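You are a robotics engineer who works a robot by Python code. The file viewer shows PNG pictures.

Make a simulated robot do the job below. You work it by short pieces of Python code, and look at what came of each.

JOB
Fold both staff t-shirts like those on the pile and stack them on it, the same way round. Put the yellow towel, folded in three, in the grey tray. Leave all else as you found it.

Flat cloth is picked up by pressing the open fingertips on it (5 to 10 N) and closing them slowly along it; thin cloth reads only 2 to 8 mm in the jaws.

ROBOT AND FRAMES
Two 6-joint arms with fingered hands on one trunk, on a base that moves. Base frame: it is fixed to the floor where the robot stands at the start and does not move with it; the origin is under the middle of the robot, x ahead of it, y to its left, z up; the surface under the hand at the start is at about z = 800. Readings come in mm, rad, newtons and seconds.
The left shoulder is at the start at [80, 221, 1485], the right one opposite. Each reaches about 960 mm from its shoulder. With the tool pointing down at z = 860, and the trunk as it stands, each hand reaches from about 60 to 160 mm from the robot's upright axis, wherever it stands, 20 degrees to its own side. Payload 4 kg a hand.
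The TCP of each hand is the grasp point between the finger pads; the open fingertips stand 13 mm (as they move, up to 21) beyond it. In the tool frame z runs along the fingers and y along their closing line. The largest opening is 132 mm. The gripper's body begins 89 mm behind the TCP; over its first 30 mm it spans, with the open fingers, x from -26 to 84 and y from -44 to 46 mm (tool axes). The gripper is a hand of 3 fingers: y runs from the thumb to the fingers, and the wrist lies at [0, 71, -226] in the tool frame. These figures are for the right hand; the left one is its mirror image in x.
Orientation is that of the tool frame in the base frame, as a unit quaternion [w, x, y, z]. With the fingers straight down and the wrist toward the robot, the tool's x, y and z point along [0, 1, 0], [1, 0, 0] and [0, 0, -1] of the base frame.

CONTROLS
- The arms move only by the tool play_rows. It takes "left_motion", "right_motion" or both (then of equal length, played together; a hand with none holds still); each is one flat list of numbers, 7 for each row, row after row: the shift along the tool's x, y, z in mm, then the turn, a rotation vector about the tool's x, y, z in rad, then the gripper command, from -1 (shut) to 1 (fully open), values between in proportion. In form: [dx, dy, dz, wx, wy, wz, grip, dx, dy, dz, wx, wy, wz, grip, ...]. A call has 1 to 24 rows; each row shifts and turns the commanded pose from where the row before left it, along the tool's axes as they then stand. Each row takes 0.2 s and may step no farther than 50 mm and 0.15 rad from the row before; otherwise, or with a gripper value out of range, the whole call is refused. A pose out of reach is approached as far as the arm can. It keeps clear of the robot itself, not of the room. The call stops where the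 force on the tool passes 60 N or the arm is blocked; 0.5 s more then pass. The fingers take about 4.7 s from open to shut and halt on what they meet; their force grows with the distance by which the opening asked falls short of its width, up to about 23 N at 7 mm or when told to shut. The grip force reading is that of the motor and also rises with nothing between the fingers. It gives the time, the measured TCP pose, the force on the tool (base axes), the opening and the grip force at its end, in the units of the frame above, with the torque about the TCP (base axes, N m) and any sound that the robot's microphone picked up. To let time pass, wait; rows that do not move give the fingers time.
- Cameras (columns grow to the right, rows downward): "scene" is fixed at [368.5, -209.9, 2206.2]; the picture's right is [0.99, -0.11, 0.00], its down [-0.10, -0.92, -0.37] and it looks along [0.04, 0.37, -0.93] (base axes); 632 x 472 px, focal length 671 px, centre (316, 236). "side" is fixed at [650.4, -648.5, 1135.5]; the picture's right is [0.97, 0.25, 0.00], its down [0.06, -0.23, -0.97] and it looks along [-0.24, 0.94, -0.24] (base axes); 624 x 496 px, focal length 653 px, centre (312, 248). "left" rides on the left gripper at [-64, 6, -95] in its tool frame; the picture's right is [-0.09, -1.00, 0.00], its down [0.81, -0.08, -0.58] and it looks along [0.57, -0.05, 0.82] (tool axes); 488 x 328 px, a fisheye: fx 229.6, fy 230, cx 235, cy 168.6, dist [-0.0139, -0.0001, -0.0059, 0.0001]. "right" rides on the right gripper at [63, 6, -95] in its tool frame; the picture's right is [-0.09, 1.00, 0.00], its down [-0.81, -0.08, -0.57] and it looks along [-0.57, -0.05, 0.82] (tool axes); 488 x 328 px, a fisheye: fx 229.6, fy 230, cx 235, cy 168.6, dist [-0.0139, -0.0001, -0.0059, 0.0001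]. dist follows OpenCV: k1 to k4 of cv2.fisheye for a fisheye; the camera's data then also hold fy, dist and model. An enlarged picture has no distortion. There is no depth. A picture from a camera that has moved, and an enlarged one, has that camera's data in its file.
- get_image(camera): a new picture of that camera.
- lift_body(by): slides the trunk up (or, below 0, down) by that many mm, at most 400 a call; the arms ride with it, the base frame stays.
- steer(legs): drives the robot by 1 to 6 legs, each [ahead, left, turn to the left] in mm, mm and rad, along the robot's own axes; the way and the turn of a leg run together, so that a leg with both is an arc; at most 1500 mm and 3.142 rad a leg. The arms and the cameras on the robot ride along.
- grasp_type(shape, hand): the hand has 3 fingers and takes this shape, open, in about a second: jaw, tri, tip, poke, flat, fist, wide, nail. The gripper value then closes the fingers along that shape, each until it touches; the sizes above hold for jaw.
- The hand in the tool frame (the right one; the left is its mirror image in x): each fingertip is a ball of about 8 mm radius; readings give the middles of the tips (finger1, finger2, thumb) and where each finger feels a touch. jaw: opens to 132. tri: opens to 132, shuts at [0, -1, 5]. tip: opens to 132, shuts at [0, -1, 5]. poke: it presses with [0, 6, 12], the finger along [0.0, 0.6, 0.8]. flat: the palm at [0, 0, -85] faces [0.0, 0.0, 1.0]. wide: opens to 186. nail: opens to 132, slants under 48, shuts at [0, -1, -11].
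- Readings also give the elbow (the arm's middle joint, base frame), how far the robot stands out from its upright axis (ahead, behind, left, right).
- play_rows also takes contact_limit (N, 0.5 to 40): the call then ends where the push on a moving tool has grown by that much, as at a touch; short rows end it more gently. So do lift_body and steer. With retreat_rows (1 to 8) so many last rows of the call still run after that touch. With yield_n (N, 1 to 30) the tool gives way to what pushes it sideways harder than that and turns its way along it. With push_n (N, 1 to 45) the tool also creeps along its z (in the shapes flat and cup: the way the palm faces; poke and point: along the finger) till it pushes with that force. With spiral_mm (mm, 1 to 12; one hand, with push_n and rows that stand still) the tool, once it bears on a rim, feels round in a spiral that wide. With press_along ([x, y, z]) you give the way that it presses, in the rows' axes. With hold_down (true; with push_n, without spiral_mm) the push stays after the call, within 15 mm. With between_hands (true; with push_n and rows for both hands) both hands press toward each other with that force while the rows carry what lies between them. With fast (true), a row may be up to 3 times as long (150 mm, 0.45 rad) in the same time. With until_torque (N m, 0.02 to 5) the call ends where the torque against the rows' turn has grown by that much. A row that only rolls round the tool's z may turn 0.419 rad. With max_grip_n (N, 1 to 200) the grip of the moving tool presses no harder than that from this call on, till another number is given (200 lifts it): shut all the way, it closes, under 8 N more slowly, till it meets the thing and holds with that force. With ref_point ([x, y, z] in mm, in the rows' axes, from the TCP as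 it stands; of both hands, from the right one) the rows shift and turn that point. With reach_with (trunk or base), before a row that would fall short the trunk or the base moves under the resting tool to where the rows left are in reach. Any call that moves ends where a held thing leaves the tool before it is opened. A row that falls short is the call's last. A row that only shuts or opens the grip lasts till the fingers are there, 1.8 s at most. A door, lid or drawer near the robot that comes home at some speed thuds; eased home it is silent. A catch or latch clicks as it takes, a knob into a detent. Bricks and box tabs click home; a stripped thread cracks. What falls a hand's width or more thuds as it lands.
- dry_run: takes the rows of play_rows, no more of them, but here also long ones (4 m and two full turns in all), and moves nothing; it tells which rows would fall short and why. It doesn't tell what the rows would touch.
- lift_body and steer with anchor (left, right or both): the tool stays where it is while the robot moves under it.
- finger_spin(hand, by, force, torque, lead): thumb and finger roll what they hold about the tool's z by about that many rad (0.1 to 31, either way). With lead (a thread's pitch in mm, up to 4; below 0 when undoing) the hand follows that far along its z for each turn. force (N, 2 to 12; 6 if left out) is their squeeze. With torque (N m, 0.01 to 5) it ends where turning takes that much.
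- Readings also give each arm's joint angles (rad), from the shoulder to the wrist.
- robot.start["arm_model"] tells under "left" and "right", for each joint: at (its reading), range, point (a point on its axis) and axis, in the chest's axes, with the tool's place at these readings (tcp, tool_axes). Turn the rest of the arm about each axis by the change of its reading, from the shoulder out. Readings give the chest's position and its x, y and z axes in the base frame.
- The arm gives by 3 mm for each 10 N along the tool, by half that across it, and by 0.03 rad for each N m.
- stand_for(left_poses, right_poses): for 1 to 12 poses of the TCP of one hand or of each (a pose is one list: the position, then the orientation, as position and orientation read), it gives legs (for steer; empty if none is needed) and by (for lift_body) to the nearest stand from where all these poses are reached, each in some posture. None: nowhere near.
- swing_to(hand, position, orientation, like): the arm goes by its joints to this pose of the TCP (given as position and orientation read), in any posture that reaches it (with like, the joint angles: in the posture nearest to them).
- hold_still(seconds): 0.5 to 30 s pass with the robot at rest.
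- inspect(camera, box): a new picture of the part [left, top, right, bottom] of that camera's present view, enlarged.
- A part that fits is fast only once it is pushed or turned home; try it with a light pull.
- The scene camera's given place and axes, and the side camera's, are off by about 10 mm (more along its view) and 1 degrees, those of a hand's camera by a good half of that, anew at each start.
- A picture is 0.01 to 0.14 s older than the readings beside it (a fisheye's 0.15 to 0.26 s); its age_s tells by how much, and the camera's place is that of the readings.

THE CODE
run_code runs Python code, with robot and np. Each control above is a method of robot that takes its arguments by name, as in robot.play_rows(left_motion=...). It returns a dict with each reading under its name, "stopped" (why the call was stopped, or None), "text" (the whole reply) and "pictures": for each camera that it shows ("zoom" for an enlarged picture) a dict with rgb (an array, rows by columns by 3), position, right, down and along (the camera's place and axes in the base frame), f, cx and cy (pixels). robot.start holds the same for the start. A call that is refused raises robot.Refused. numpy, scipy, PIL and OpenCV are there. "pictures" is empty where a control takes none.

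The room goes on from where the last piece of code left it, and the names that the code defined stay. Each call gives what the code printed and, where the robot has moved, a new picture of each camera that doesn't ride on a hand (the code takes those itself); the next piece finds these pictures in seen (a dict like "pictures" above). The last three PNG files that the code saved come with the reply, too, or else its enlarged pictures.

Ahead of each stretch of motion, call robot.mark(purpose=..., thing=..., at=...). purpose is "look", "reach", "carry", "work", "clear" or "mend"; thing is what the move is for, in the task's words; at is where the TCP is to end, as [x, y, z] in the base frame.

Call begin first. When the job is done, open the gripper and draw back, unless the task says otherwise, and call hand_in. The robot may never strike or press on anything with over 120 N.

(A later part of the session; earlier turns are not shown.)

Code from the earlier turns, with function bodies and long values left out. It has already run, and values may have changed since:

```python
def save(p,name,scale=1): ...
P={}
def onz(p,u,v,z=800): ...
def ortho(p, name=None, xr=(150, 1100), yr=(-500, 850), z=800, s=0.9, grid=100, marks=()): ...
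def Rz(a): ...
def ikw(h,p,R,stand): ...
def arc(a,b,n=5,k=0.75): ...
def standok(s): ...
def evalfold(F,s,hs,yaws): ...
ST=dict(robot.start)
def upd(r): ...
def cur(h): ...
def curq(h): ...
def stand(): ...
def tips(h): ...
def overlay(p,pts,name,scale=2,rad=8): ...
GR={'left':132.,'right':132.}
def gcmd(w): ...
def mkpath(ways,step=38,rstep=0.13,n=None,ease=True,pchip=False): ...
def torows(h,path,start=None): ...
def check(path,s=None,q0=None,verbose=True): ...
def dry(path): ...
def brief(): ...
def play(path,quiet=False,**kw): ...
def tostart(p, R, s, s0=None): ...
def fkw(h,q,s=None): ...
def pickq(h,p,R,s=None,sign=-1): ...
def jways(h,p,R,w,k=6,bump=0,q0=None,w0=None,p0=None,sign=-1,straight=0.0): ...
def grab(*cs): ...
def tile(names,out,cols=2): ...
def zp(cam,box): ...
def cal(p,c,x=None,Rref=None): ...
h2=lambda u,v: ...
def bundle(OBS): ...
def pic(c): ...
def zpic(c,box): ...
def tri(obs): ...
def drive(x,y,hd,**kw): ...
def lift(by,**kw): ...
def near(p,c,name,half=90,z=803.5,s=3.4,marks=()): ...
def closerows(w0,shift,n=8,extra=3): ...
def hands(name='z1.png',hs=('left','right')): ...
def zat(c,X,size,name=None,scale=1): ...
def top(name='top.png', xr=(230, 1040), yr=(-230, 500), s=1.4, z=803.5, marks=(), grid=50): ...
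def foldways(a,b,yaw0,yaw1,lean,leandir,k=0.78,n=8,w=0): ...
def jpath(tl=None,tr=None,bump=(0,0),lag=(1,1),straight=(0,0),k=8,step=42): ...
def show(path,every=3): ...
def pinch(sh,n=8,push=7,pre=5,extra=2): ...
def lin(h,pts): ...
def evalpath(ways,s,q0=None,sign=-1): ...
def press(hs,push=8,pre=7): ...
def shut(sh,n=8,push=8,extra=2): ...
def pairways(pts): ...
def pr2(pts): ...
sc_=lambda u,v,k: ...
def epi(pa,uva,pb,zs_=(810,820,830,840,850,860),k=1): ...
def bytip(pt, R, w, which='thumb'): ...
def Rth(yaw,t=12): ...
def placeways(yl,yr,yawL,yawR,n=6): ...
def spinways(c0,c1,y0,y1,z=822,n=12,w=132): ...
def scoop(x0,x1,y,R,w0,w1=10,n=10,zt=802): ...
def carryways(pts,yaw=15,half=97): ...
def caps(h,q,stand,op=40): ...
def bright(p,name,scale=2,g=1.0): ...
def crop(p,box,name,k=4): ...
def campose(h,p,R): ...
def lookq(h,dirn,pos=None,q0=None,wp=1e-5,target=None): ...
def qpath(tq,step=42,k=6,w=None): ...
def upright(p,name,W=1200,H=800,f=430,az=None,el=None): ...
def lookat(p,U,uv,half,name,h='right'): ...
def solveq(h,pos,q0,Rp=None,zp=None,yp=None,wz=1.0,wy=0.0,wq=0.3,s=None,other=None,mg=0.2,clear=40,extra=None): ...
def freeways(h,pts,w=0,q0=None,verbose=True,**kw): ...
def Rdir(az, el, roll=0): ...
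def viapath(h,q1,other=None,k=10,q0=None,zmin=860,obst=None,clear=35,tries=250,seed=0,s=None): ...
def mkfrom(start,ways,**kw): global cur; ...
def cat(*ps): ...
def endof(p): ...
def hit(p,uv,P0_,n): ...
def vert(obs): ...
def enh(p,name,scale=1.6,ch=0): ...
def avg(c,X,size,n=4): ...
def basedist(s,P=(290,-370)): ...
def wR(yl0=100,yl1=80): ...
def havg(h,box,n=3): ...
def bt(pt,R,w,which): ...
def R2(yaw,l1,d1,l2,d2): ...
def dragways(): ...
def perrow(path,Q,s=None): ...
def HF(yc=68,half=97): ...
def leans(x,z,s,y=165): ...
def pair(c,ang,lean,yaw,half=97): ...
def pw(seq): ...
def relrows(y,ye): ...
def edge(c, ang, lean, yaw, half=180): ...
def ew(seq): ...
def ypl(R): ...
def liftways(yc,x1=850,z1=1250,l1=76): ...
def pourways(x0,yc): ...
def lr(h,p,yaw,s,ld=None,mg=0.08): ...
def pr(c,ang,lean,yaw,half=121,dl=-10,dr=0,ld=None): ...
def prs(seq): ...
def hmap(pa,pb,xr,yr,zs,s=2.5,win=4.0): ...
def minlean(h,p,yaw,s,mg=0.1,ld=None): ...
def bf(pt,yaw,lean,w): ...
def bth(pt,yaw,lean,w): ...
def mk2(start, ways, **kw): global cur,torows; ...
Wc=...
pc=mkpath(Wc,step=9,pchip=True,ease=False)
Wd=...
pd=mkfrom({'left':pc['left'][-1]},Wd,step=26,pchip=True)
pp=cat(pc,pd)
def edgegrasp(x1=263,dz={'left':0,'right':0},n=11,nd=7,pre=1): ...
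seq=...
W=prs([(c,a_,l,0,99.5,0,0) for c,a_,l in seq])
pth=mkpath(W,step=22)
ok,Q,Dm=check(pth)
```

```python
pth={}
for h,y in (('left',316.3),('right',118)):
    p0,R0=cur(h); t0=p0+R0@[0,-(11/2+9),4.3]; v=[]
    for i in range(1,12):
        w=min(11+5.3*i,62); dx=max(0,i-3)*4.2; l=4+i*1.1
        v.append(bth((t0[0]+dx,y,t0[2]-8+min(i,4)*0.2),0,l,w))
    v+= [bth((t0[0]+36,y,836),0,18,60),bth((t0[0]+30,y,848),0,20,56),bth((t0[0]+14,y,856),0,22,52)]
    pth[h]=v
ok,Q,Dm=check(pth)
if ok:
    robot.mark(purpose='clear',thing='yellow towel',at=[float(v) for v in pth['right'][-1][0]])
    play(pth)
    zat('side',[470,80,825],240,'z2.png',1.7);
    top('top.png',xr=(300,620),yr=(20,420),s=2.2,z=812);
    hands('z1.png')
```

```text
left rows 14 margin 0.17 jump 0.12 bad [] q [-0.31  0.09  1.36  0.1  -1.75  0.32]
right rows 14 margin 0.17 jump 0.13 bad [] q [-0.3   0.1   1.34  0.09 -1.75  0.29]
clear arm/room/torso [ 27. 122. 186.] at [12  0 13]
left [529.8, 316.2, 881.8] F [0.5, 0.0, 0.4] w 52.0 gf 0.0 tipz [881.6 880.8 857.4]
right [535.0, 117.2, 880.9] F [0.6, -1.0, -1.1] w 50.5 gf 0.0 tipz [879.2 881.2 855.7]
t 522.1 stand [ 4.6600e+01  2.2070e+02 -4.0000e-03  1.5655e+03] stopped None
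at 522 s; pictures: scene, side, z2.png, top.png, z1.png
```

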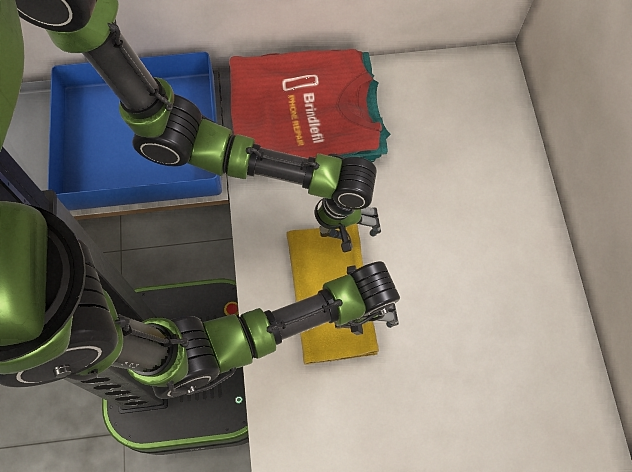

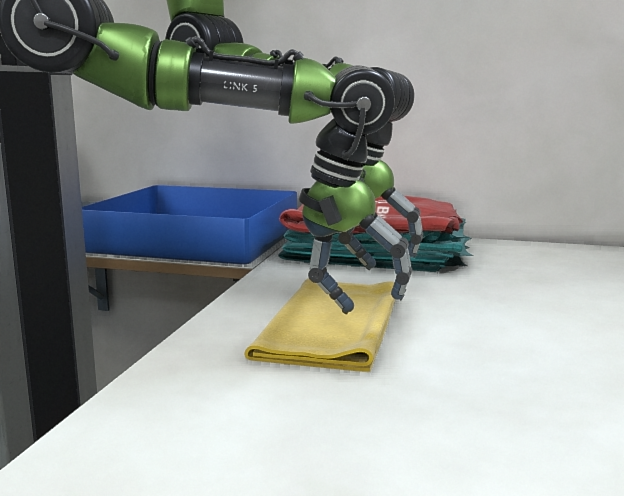

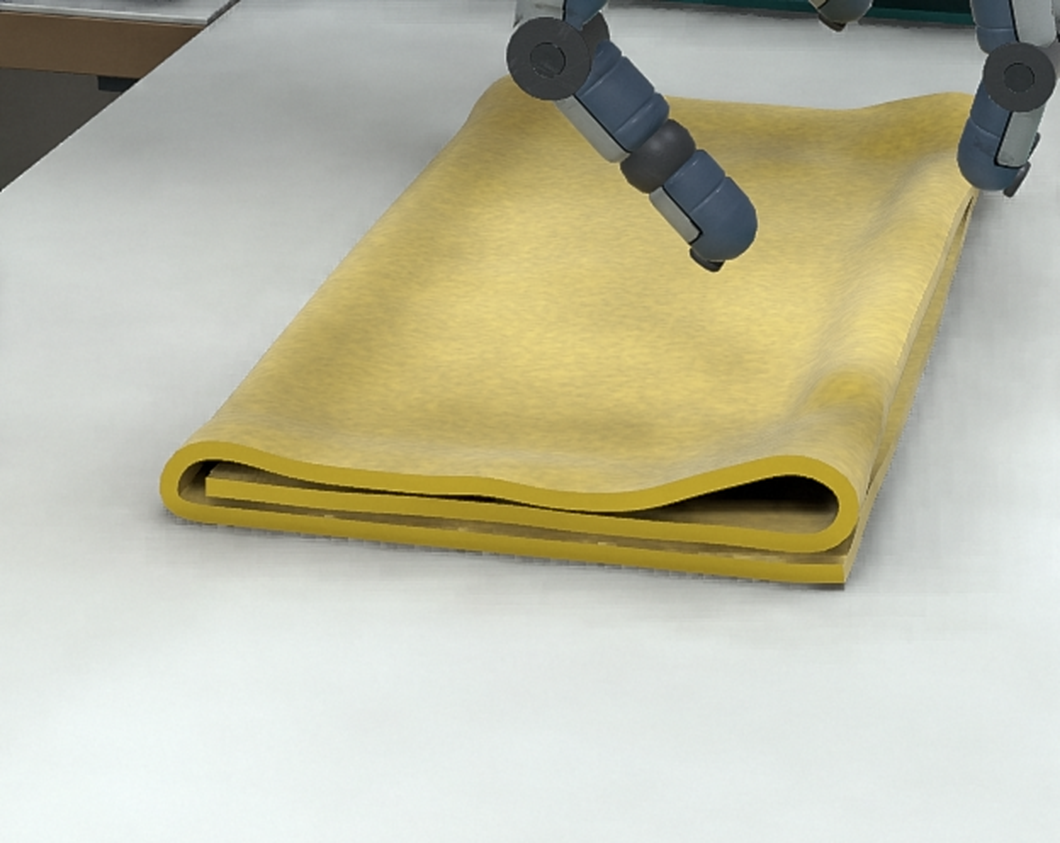

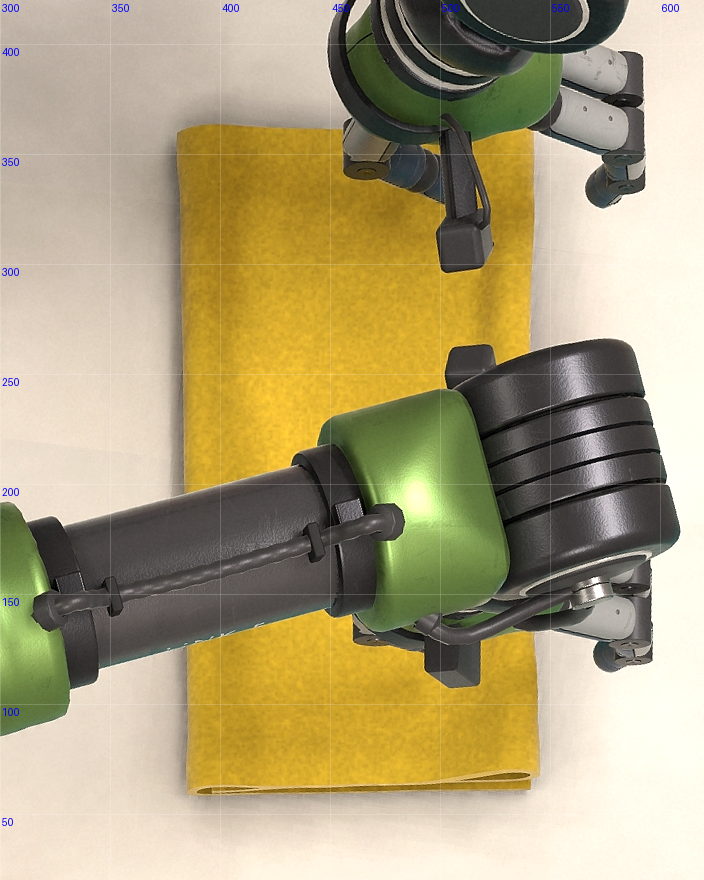

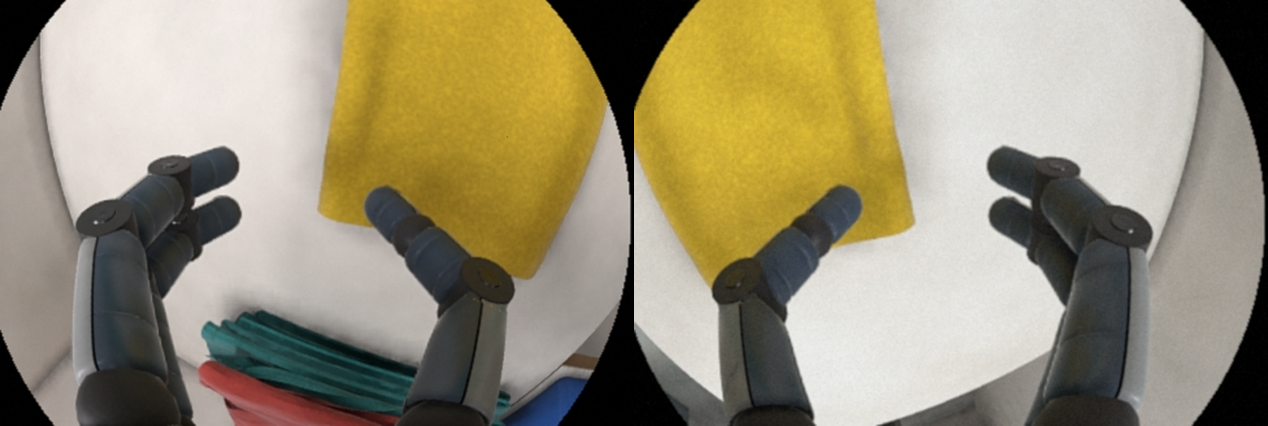

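```python
W={h:[bf((508+dx,y,870),0,15,49),bf((447+dx,y,843),0,7,48),bf((428+dx,y,815),0,2.5,48)] for h,y,dx in (('left',312,-3),('right',113,0))}
pth=mkpath(W,step=22); ok,Q,Dm=check(pth)
if ok:
    robot.mark(purpose='reach',thing='yellow towel',at=[float(v) for v in W['right'][-1][0]])
    play(pth,quiet=True)
    press(['left','right'],5,7)
    print({h:np.round(tips(h)).tolist() for h in ('left','right')})
    zat('side',[440,80,825],240,'z2.png',1.7);
```

```text
left rows 9 margin 0.10 jump 0.07 bad [] q [-0.37 -0.    1.28  0.24 -1.89  0.38]
right rows 9 margin 0.09 jump 0.07 bad [] q [-0.33 -0.01  1.28  0.21 -1.9   0.33]
clear arm/room/torso [ 28. 110. 158.] at [3 8 6]
touch {'left': ([809.3, 809.9, 807.5], 2.5), 'right': ([810.0, 809.4, 807.6], 3.2)}
{'left': [[426.0, 300.0, 817.0], [426.0, 324.0, 818.0], [361.0, 312.0, 816.0]], 'right': [[429.0, 126.0, 818.0], [428.0, 101.0, 817.0], [364.0, 113.0, 816.0]]}
at 527 s; pictures: scene, side, z2.png
```

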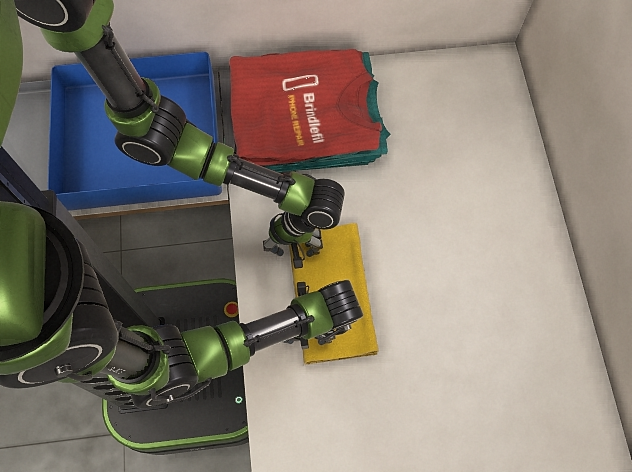

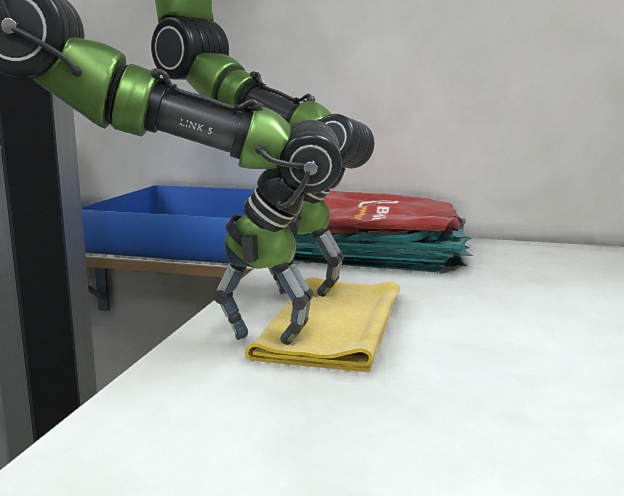

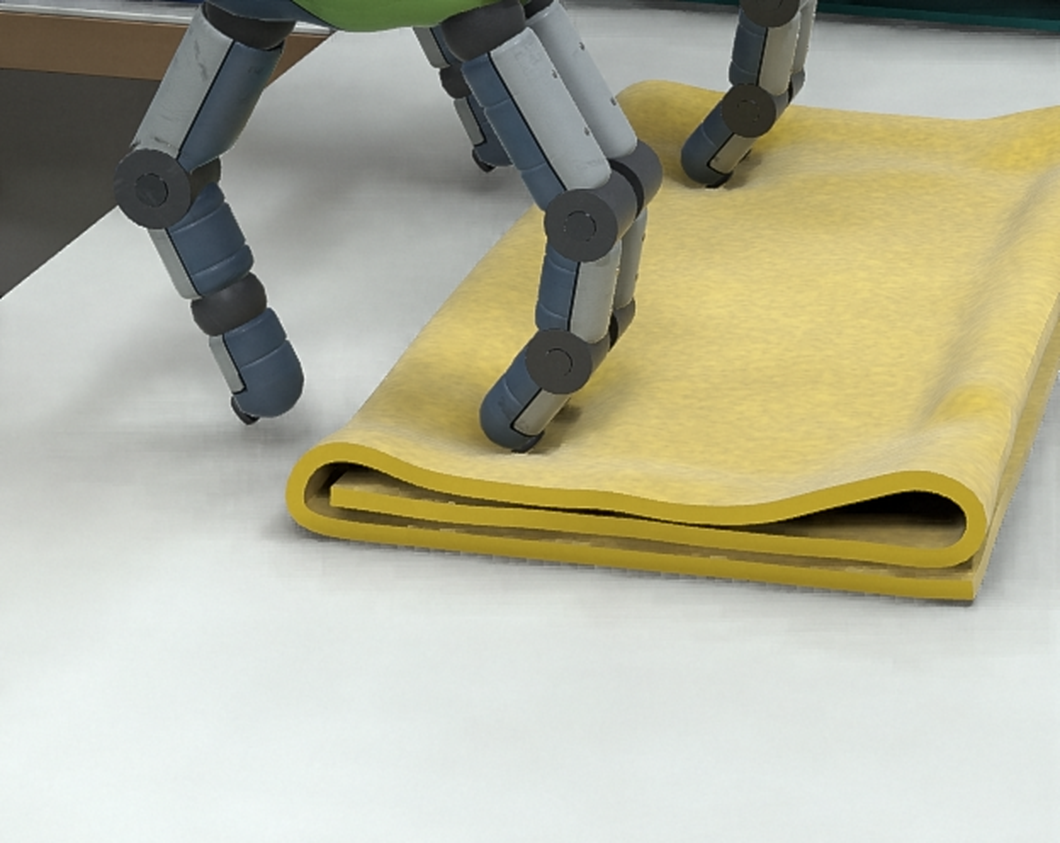

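```python
W={}
for h,y in (('left',312),('right',113)):
    z=tips(h)[:2,2].mean()-8-0.7
    W[h]=[bf((370,y,z),0,3.5,48),bf((312,y,z),0,4.5,48),bf((301,y,z),0,15,53),bf((295,y,z-0.3),0,28,57),bf((290,y,z-0.5),0,40,58)]
pth=mkpath(W,step=16,rstep=0.1,pchip=True); ok,Q,Dm=check(pth)
for p_,R_,w_ in pth['right']: print(np.round(p_+R_@[0,-(w_/2+9),4.3])[[0,2]],np.round(p_+R_@[0,(w_/2+8),5],1)[[0,2]],end='; ')
if ok:
    robot.mark(purpose='reach',thing='yellow towel',at=[251,113,811])
    play(pth,quiet=True); brief()
    print({h:np.round(tips(h)).tolist() for h in ('left','right')})
    zat('side',[320,100,830],260,'z2.png',1.7);
    top('top.png',xr=(200,520),yr=(20,420),s=2.2,z=812);
```

```text
left rows 16 margin 0.14 jump 0.14 bad [] q [-1.25 -0.49  1.54  0.   -1.05  1.25]
right rows 16 margin 0.13 jump 0.15 bad [] q [-1.2  -0.52  1.56  0.   -1.04  1.2 ]
clear arm/room/torso [ 28.  49. 106.] at [ 4 15 15]
[357. 815.] [422.1 817.6]; [345. 815.] [409.6 817.4]; [330. 814.] [394.8 817.2]; [315. 814.] [380.  817.1]; [300. 814.] [365.1 817. ]; [284. 813.] [348.7 817. ]; [267. 813.] [332.3 817.1]; [253. 813.] [318.3 817.1]; [243. 811.] [309.1 817.7]; [236. 804.] [303.2 817.3]; [232. 797.] [299.7 816.9]; [230. 790.] [297.1 816.8]; [229. 783.] [295.1 816.7]; [230. 777.] [292.8 816.6]; [231. 771.] [290.9 816.5]; [232. 769.] [290.  816.5]; left [257.7, 311.9, 796.3] F [1.2, -0.4, 3.6] w 58.3 gf 0.1 tipz [809.2 809.2 760.4]
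right [258.0, 112.7, 797.2] F [2.0, -1.8, 2.3] w 58.2 gf 0.1 tipz [809.7 810.1 762.5]
t 530.9 stand [ 4.6600e+01  2.2070e+02 -4.0000e-03  1.5656e+03] stopped None
{'left': [[290.0, 299.0, 817.0], [290.0, 324.0, 817.0], [230.0, 311.0, 768.0]], 'right': [[290.0, 125.0, 818.0], [290.0, 101.0, 818.0], [232.0, 113.0, 770.0]]}
at 531 s; pictures: scene, side, z2.png, top.png
```

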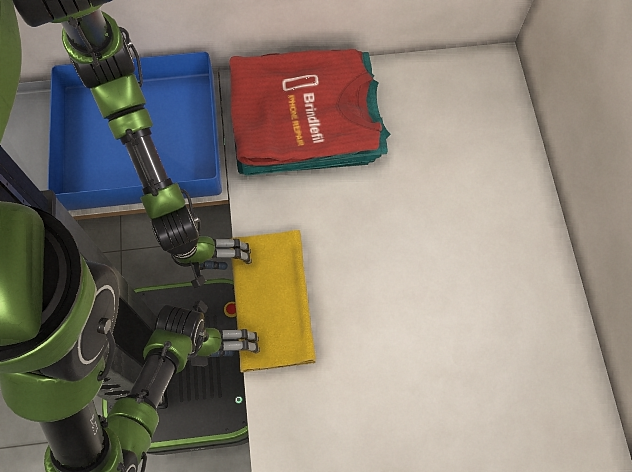

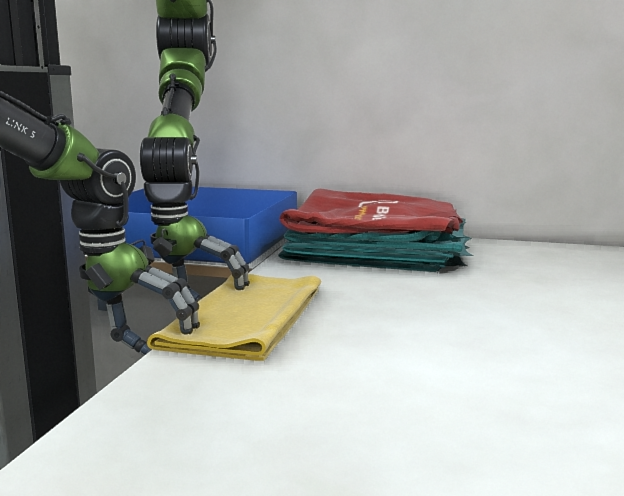

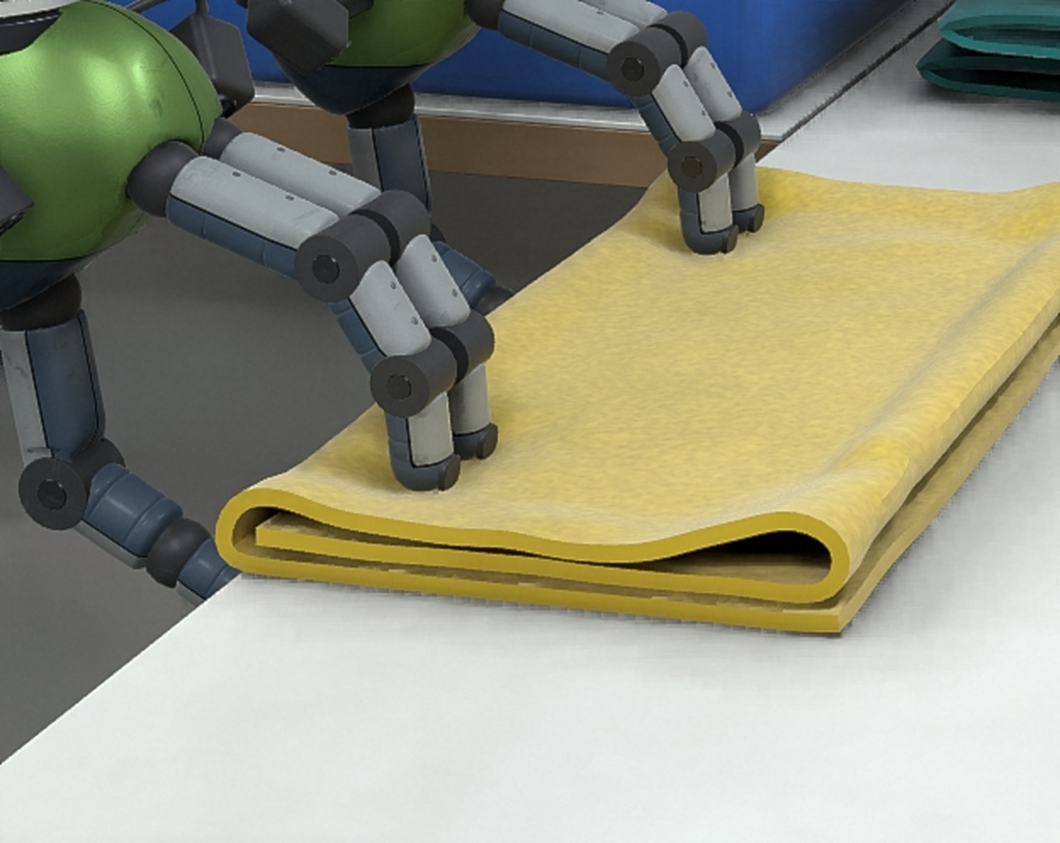

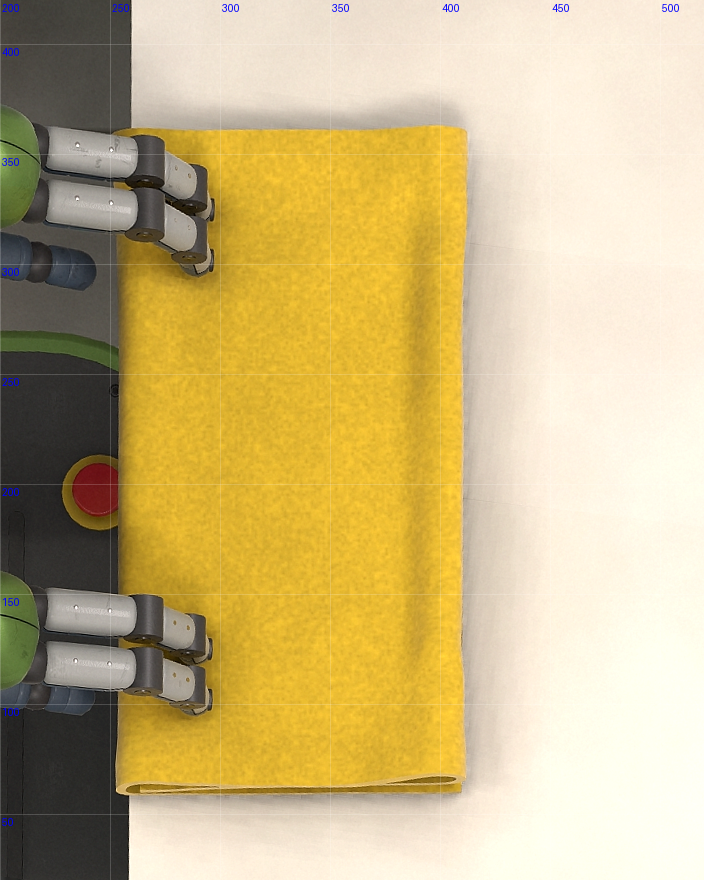

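```python
def edgegrasp(x1=263,dz={'left':0,'right':0},n=10,nd=6,wf=14):
    pth={}
    for h in ('left','right'):
        p0,R0=cur(h); w0=GR[h]; f0=p0+R0@[0,w0/2+8,5]; v=[]
        for i in range(1,n+1):
            w=max(w0*(1-i/n),0); wa=max(w,wf); f=f0+[(x1-f0[0])*min(1,i/nd),0,dz[h]]
            v.append((f-R0@[0,wa/2+8,5],R0,w))
        v+= [v[-1]]*2; pth[h]=v
    return pth
pth=edgegrasp(262.5,{'left':0,'right':-0.5})
ok,Q,Dm=check(pth)
if ok:
    play(pth)
    print({h:np.round(tips(h)).tolist() for h in ('left','right')})
    zat('side',[300,100,830],240,'z2.png',1.7);
    hands('z1.png')
```

```text
left rows 12 margin 0.52 jump 0.02 bad [] q [-1.32 -0.52  1.6   0.   -1.08  1.33]
right rows 12 margin 0.55 jump 0.02 bad [] q [-1.28 -0.55  1.62  0.   -1.07  1.28]
clear arm/room/torso [29. 51. 93.] at [0 0 5]
left [247.9, 311.7, 811.0] F [0.9, -0.7, 4.0] w 13.0 gf 22.7 tipz [808.4 809.1 799.1]
right [247.6, 113.5, 810.9] F [2.3, -0.7, 4.4] w 12.5 gf 23.2 tipz [807.9 808.8 799.3]
t 534.0 stand [ 4.6600e+01  2.2070e+02 -4.0000e-03  1.5656e+03] stopped None
{'left': [[262.0, 300.0, 816.0], [261.0, 324.0, 817.0], [243.0, 312.0, 807.0]], 'right': [[261.0, 125.0, 816.0], [261.0, 102.0, 817.0], [244.0, 113.0, 807.0]]}
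at 534 s; pictures: scene, side, z2.png, z1.png
```

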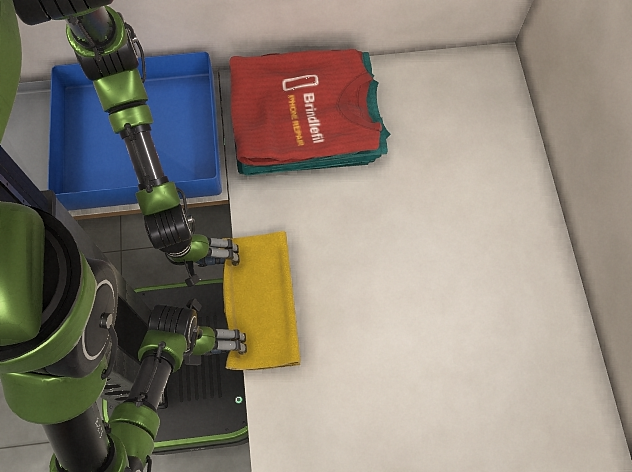

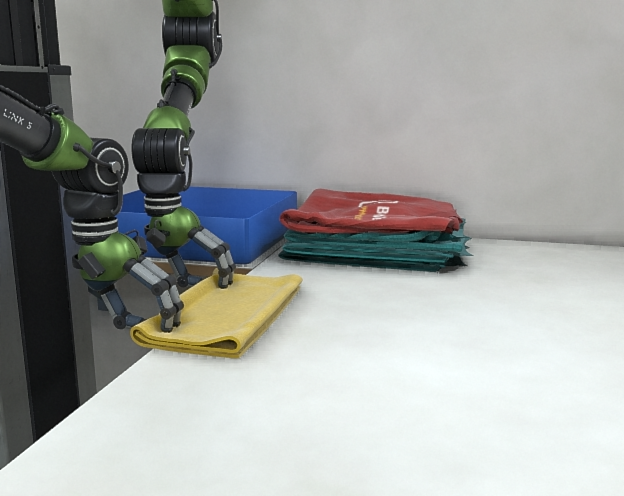

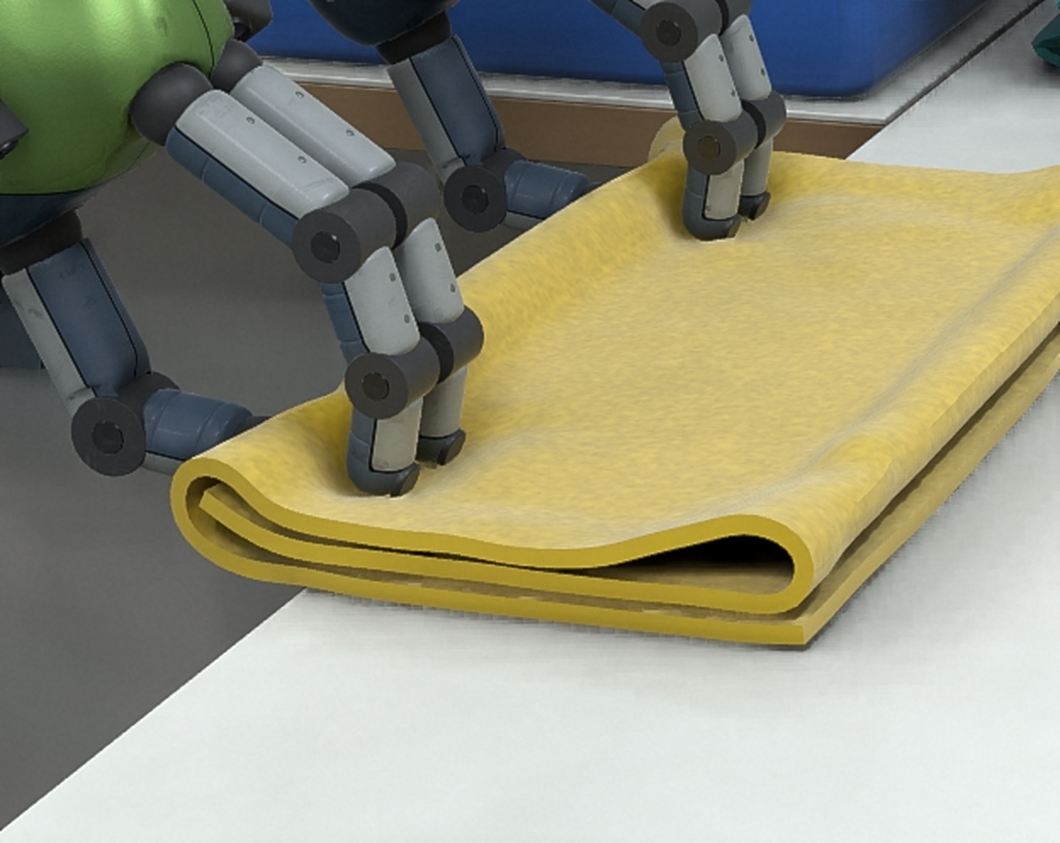

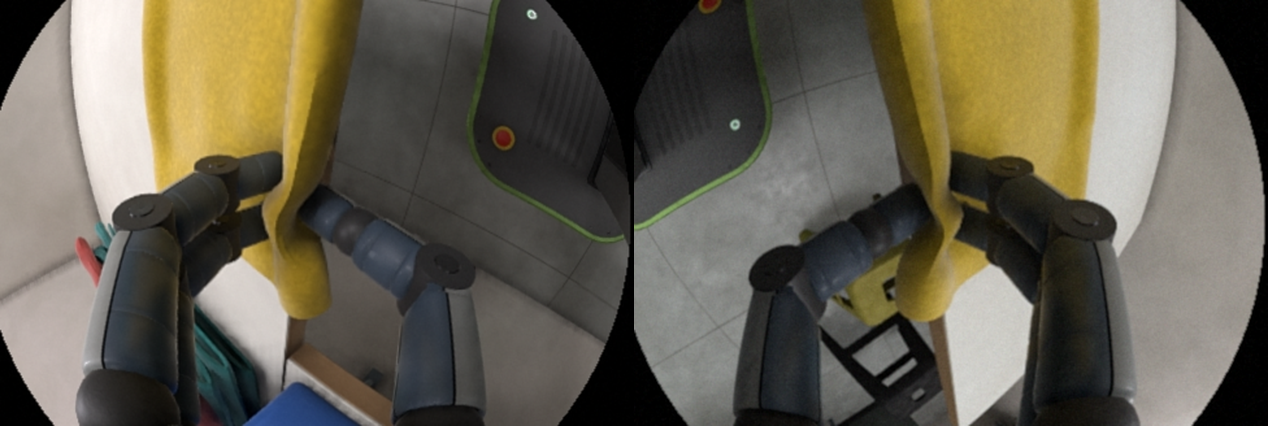

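```python
seq=[((258,212.6,852),40),((290,212.6,905),42),((330,212.6,955),47),((350,212.6,1000),53)]
W=prs([(c,0,l,0,99.1,0,0) for c,l in seq])
pth=mkpath(W,step=24); ok,Q,Dm=check(pth)
if ok:
    robot.mark(purpose='carry',thing='yellow towel',at=[350,113,1000])
    play(pth)
    zat('side',[370,100,920],340,'z2.png',1.5);
    P['left']=pic('left'); P['right']=pic('right'); save(P['left'],'zl.png',2); save(P['right'],'zr.png',2)
```

```text
left rows 11 margin 0.40 jump 0.08 bad [] q [-0.97 -0.62  2.16 -0.19 -1.42  0.99]
right rows 11 margin 0.39 jump 0.08 bad [] q [-0.91 -0.65  2.18 -0.18 -1.39  0.93]
clear arm/room/torso [28. 74. 97.] at [10  0  0]
left [350.8, 312.1, 998.6] F [0.0, -1.7, -0.5] w 12.8 gf 22.7 tipz [999.1 998.8 985.8]
right [350.1, 113.6, 998.6] F [1.0, -1.3, -2.3] w 11.5 gf 22.7 tipz [996.9 998.8 986.3]
t 536.8 stand [ 4.6600e+01  2.2070e+02 -4.0000e-03  1.5655e+03] stopped None
at 537 s; pictures: scene, side, z2.png, zl.png, zr.png
```

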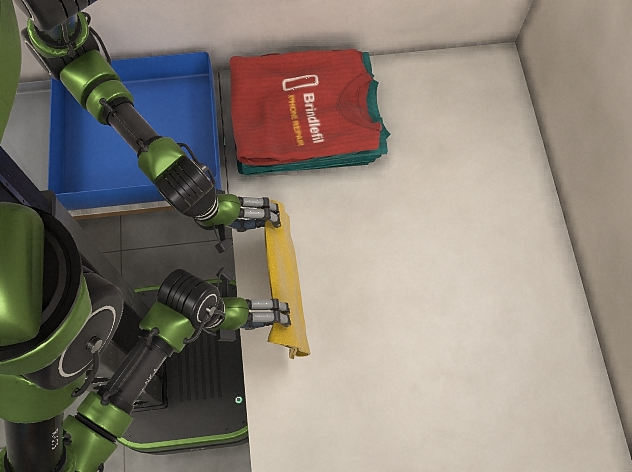

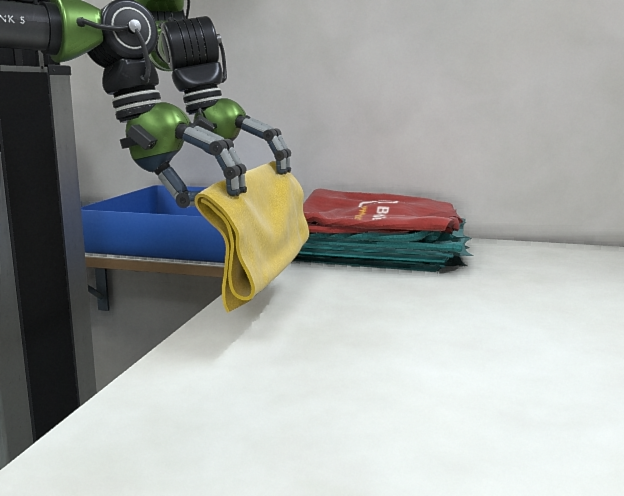

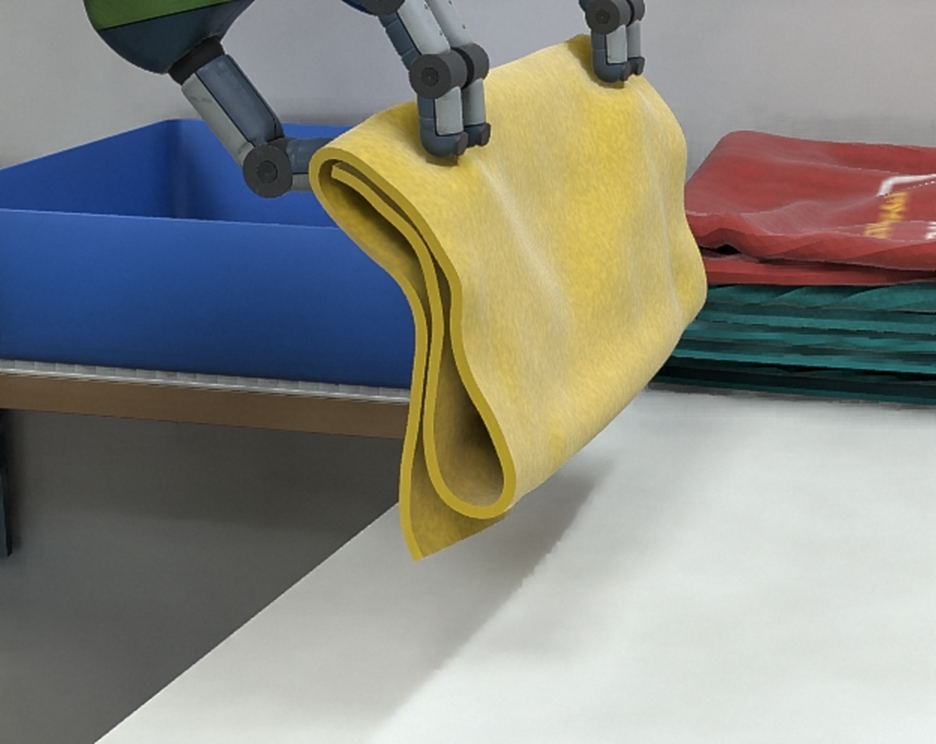

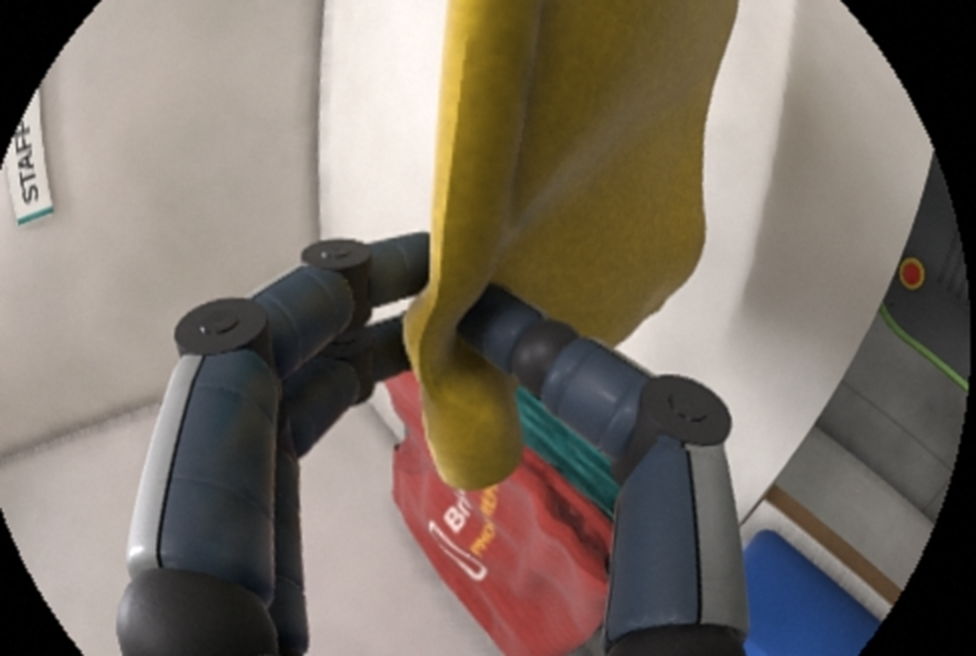

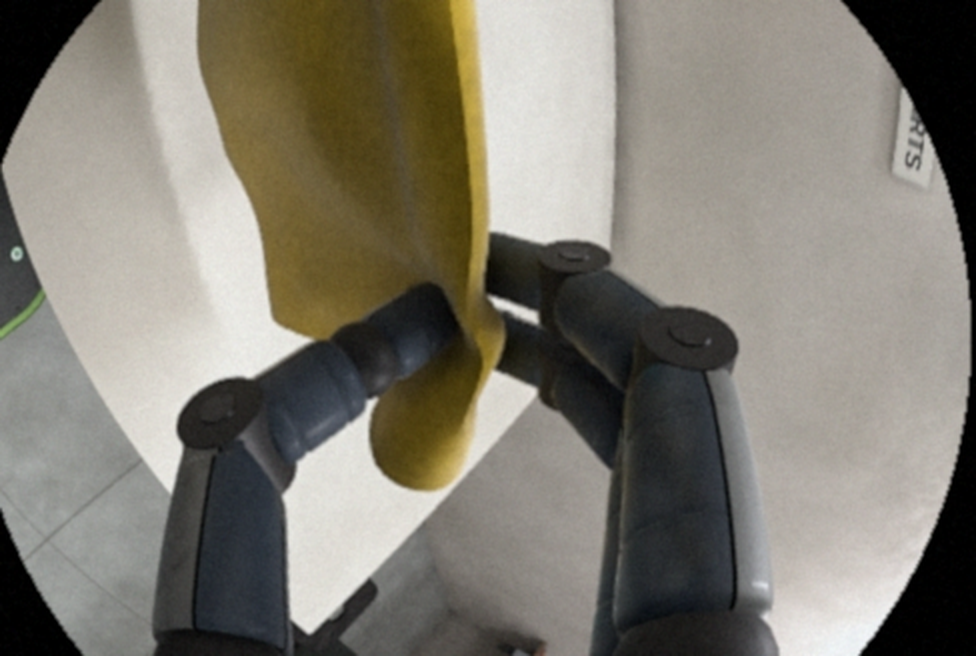

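```python
def arc(b,x,y,hd,n=10):
    d=Rz(-b[2])@np.array([x-b[0],y-b[1],0]); dh=hd-b[2]
    if abs(dh)>1e-3: d=Rz(-dh/2)@d*(dh/2)/np.sin(dh/2)
    out=[]
    for t in np.linspace(0,1,n+1):
        a=dh*t; v=Rz(a/2)@d*t*(np.sin(a/2)/(a/2) if abs(a)>1e-6 else 1); p=Rz(b[2])@v+[b[0],b[1],0]; out.append((p[0],p[1],b[2]+a,b[3]))
    return out
b=stand(); print(ST['left_elbow'] if 'left_elbow' in ST else [k for k in ST.keys()])
for s in arc(b,-220,50,np.radians(70)):
    T=lambda v:np.round((Rz(s[2])@np.array([v[0],v[1],0]))[:2]+s[:2])
    print(np.round(s[:2]),round(np.degrees(s[2])),'towelL',T((355,145)),'towelR',T((355,-160)),'rearL',T((-290,255)),'rearR',T((-290,-255)),round(basedist(s)),standok(s))
```

```text
[20.0, 593.0, 1237.0]
[ 47. 221.] 0 towelL [402. 364.] towelR [401.  59.] rearL [-242.  477.] rearR [-244.  -33.] 343 True
[ 13. 220.] 7 towelL [348. 406.] towelR [384. 103.] rearL [-305.  439.] rearR [-245.  -67.] 366 True
[-20. 215.] 14 towelL [290. 441.] towelR [362. 145.] rearL [-363.  394.] rearR [-241. -102.] 388 True
[-53. 207.] 21 towelL [227. 468.] towelR [336. 183.] rearL [-415.  342.] rearR [-233. -135.] 406 True
[-84. 194.] 28 towelL [162. 488.] towelR [304. 218.] rearL [-460.  284.] rearR [-221. -167.] 418 True
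[-114.  178.] 35 towelL [ 95. 500.] towelR [269. 249.] rearL [-497.  221.] rearR [-206. -198.] 425 True
[-141.  158.] 42 towelL [ 26. 503.] towelR [230. 276.] rearL [-527.  154.] rearR [-186. -226.] 426 True
[-166.  135.] 49 towelL [-42. 497.] towelR [188. 297.] rearL [-548.   83.] rearR [-164. -252.] 420 True
[-187.  109.] 56 towelL [-108.  484.] towelR [144. 313.] rearL [-561.   11.] rearR [-138. -274.] 408 True
[-205.   80.] 63 towelL [-173.  462.] towelR [ 98. 324.] rearL [-564.  -62.] rearR [-110. -294.] 391 True
[-220.   50.] 70 towelL [-235.  433.] towelR [ 52. 329.] rearL [-559. -135.] rearR [ -80. -310.] 368 True
at 537 s; pictures: none, as the robot has not moved
```

```python
def leg(b,x,y,hd):
    d=Rz(-b[2])@np.array([x-b[0],y-b[1],0]); dh=hd-b[2]
    if abs(dh)>1e-3: d=Rz(-dh/2)@d*(dh/2)/np.sin(dh/2)
    return [float(d[0]),float(d[1]),float(dh)]
b=stand(); m=(-60,100,np.radians(28),b[3]); f=(-230,45,np.radians(72),b[3])
mx=0
for s in arc(b,*m[:3],n=5)+arc(m,*f[:3],n=6):
    T=lambda v:np.round((Rz(s[2])@np.array([v[0],v[1],0]))[:2]+s[:2])
    mx=max(mx,T((355,145))[1]); print(np.round(s[:2]),round(np.degrees(s[2])),'towelL',T((355,145)),'rearL',T((-290,255)),'rearR',T((-290,-255)),round(basedist(s)),standok(s))
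if mx<440:
    robot.mark(purpose='carry',thing='yellow towel',at=[-35,300,1000])
    upd(robot.steer(legs=[leg(b,*m[:3]),leg(m,*f[:3])])); brief()
    P['left']=pic('left'); P['right']=pic('right'); save(P['left'],'zl.png',2.4); save(P['right'],'zr.png',2)
```

```text
[ 47. 221.] 0 towelL [402. 364.] rearL [-242.  477.] rearR [-244.  -33.] 343 True
[ 21. 201.] 5 towelL [360. 379.] rearL [-292.  427.] rearR [-244.  -80.] 342 True
[ -3. 179.] 11 towelL [317. 389.] rearL [-337.  373.] rearR [-239. -127.] 340 True
[-25. 154.] 17 towelL [274. 395.] rearL [-376.  315.] rearR [-229. -173.] 338 True
[-44. 128.] 22 towelL [230. 397.] rearL [-409.  254.] rearR [-215. -218.] 333 True
[-60. 100.] 28 towelL [185. 395.] rearL [-436.  189.] rearR [-196. -261.] 324 True
[-60. 100.] 28 towelL [185. 395.] rearL [-436.  189.] rearR [-196. -261.] 324 True
[-91. 100.] 35 towelL [115. 424.] rearL [-475.  141.] rearR [-180. -276.] 349 True
[-121.   97.] 43 towelL [ 42. 444.] rearL [-507.   87.] rearR [-161. -288.] 366 True
[-150.   89.] 50 towelL [-33. 454.] rearL [-532.   31.] rearR [-141. -297.] 377 True
[-179.   78.] 57 towelL [-109.  455.] rearL [-550.  -29.] rearR [-121. -304.] 381 True
[-205.   63.] 65 towelL [-185.  446.] rearL [-560.  -90.] rearR [ -99. -308.] 378 True
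[-230.   45.] 72 towelL [-258.  427.] rearL [-562. -152.] rearR [ -77. -310.] 368 True
at 537 s; pictures: none, as the robot has not moved
```

```python
m=(-60,72,np.radians(28),b[3]); f=(-230,25,np.radians(72),b[3])
mx=max(((Rz(s[2])@np.array([355,145,0]))[1]+s[1]) for s in arc(b,*m[:3])+arc(m,*f[:3])); print(mx)
if mx<440:
    robot.mark(purpose='carry',thing='yellow towel',at=[-35,280,1000])
    upd(robot.steer(legs=[leg(b,*m[:3]),leg(m,*f[:3])])); brief()
    P['left']=pic('left'); P['right']=pic('right'); save(P['left'],'zl.png',2.4); save(P['right'],'zr.png',2)
```

```text
432.59940795474677
left [-217.0, 348.7, 998.1] F [1.3, -0.7, 0.4] w 12.5 gf 22.8 tipz [997.6 998.4 985.3]
right [-29.9, 282.1, 998.0] F [1.4, 0.3, -1.3] w 11.2 gf 23.2 tipz [996.3 997.2 985.7]
t 541.3 stand [-2.3410e+02  3.0600e+01  1.2310e+00  1.5655e+03] stopped None
at 542 s; pictures: scene, side, zl.png, zr.png
```

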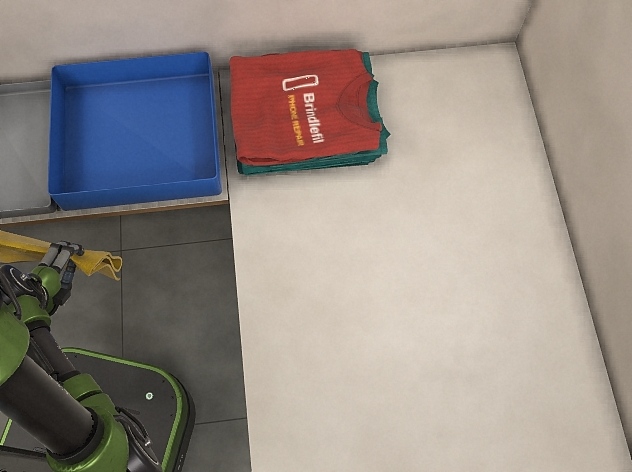

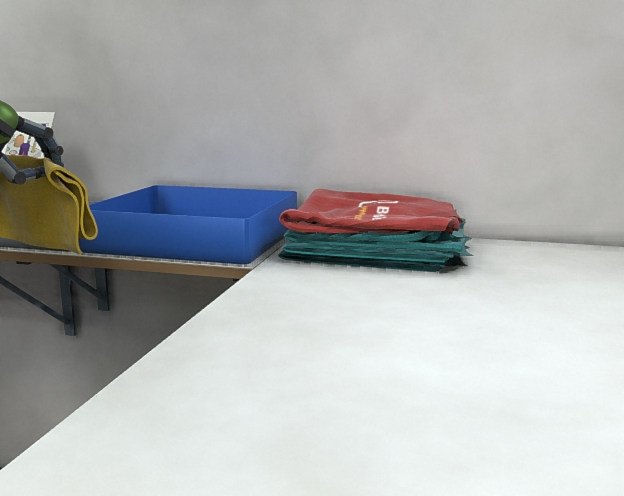

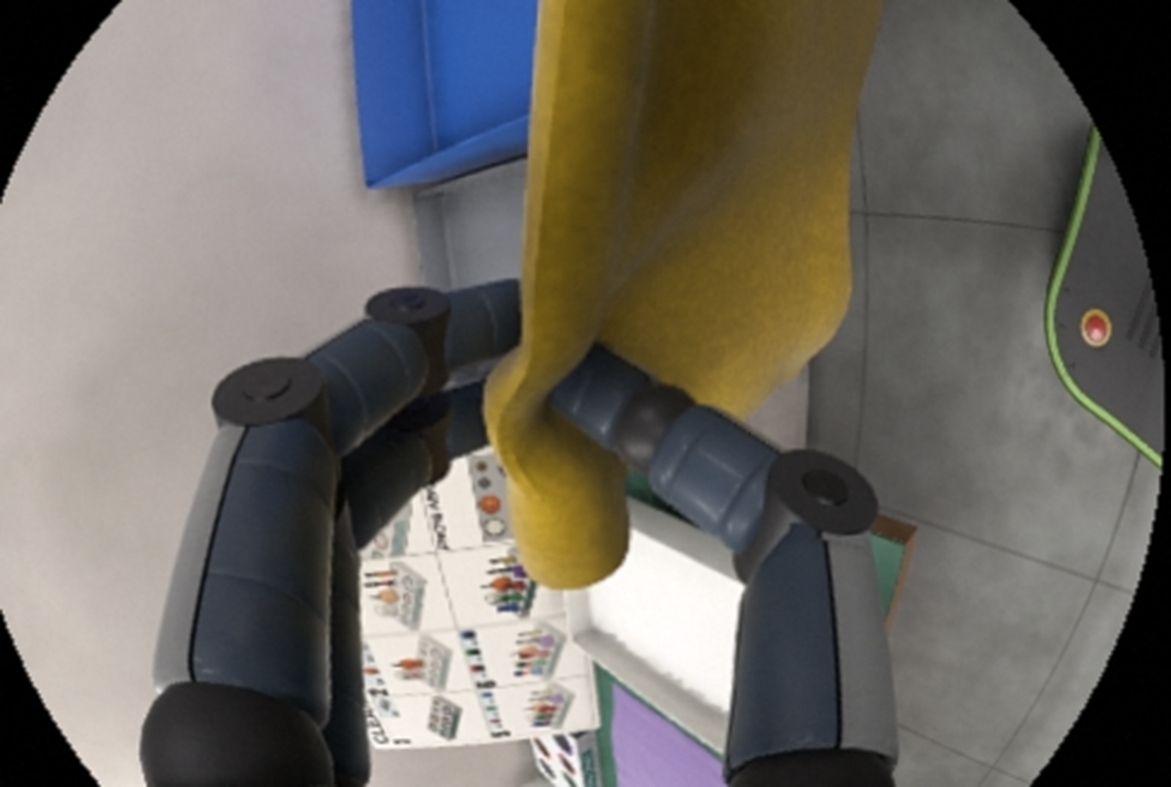

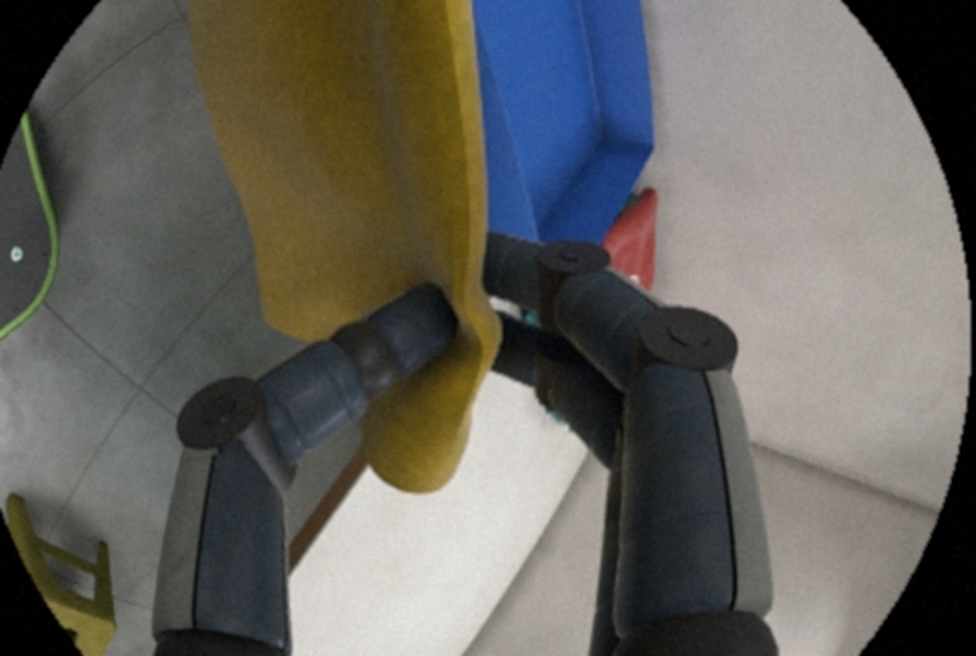

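```python
pl=P['left']; print(pl['position'])
for uv in ((915,525),(880,515),(890,640),(420,195),(450,378),(490,372),(367,187),(592,735),(372,748)):
    print(uv,[np.round(onz(pl,uv[0]/2.4,uv[1]/2.4,z)[:2]).tolist() for z in (750,800,835,887)])
ortho(pl,'z1.png',xr=(-1000,0),yr=(100,900),z=820,s=1.1,grid=50)
zz=havg('left',[150,60,260,210],4); save(zz,'z2.png',2)
sc=zpic('scene',[0,50,240,230]); ortho(sc,'z3.png',xr=(-300,0),yr=(420,860),z=832,s=2.2,grid=20);
```

```text
[-184.70850488  253.9632852  1062.07460607]
(915, 525) [[-376.0, 331.0], [-346.0, 318.0], [-324.0, 310.0], [-292.0, 297.0]]
(880, 515) [[-378.0, 357.0], [-347.0, 340.0], [-325.0, 329.0], [-293.0, 312.0]]
(890, 640) [[-475.0, 326.0], [-429.0, 314.0], [-396.0, 306.0], [-348.0, 294.0]]
(420, 195) [[-125.0, 997.0], [-134.0, 878.0], [-141.0, 795.0], [-151.0, 671.0]]
(450, 378) [[-397.0, 987.0], [-363.0, 870.0], [-339.0, 788.0], [-304.0, 665.0]]
(490, 372) [[-366.0, 856.0], [-337.0, 759.0], [-317.0, 692.0], [-287.0, 592.0]]
(367, 187) [[-76.0, 1243.0], [-93.0, 1084.0], [-106.0, 973.0], [-124.0, 809.0]]
(592, 735) [[-965.0, 728.0], [-840.0, 652.0], [-752.0, 599.0], [-622.0, 520.0]]
(372, 748) [[22354.0, -19370.0], [18743.0, -16226.0], [16215.0, -14025.0], [12460.0, -10755.0]]
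at 542 s; pictures: z1.png, z2.png, z3.png
```

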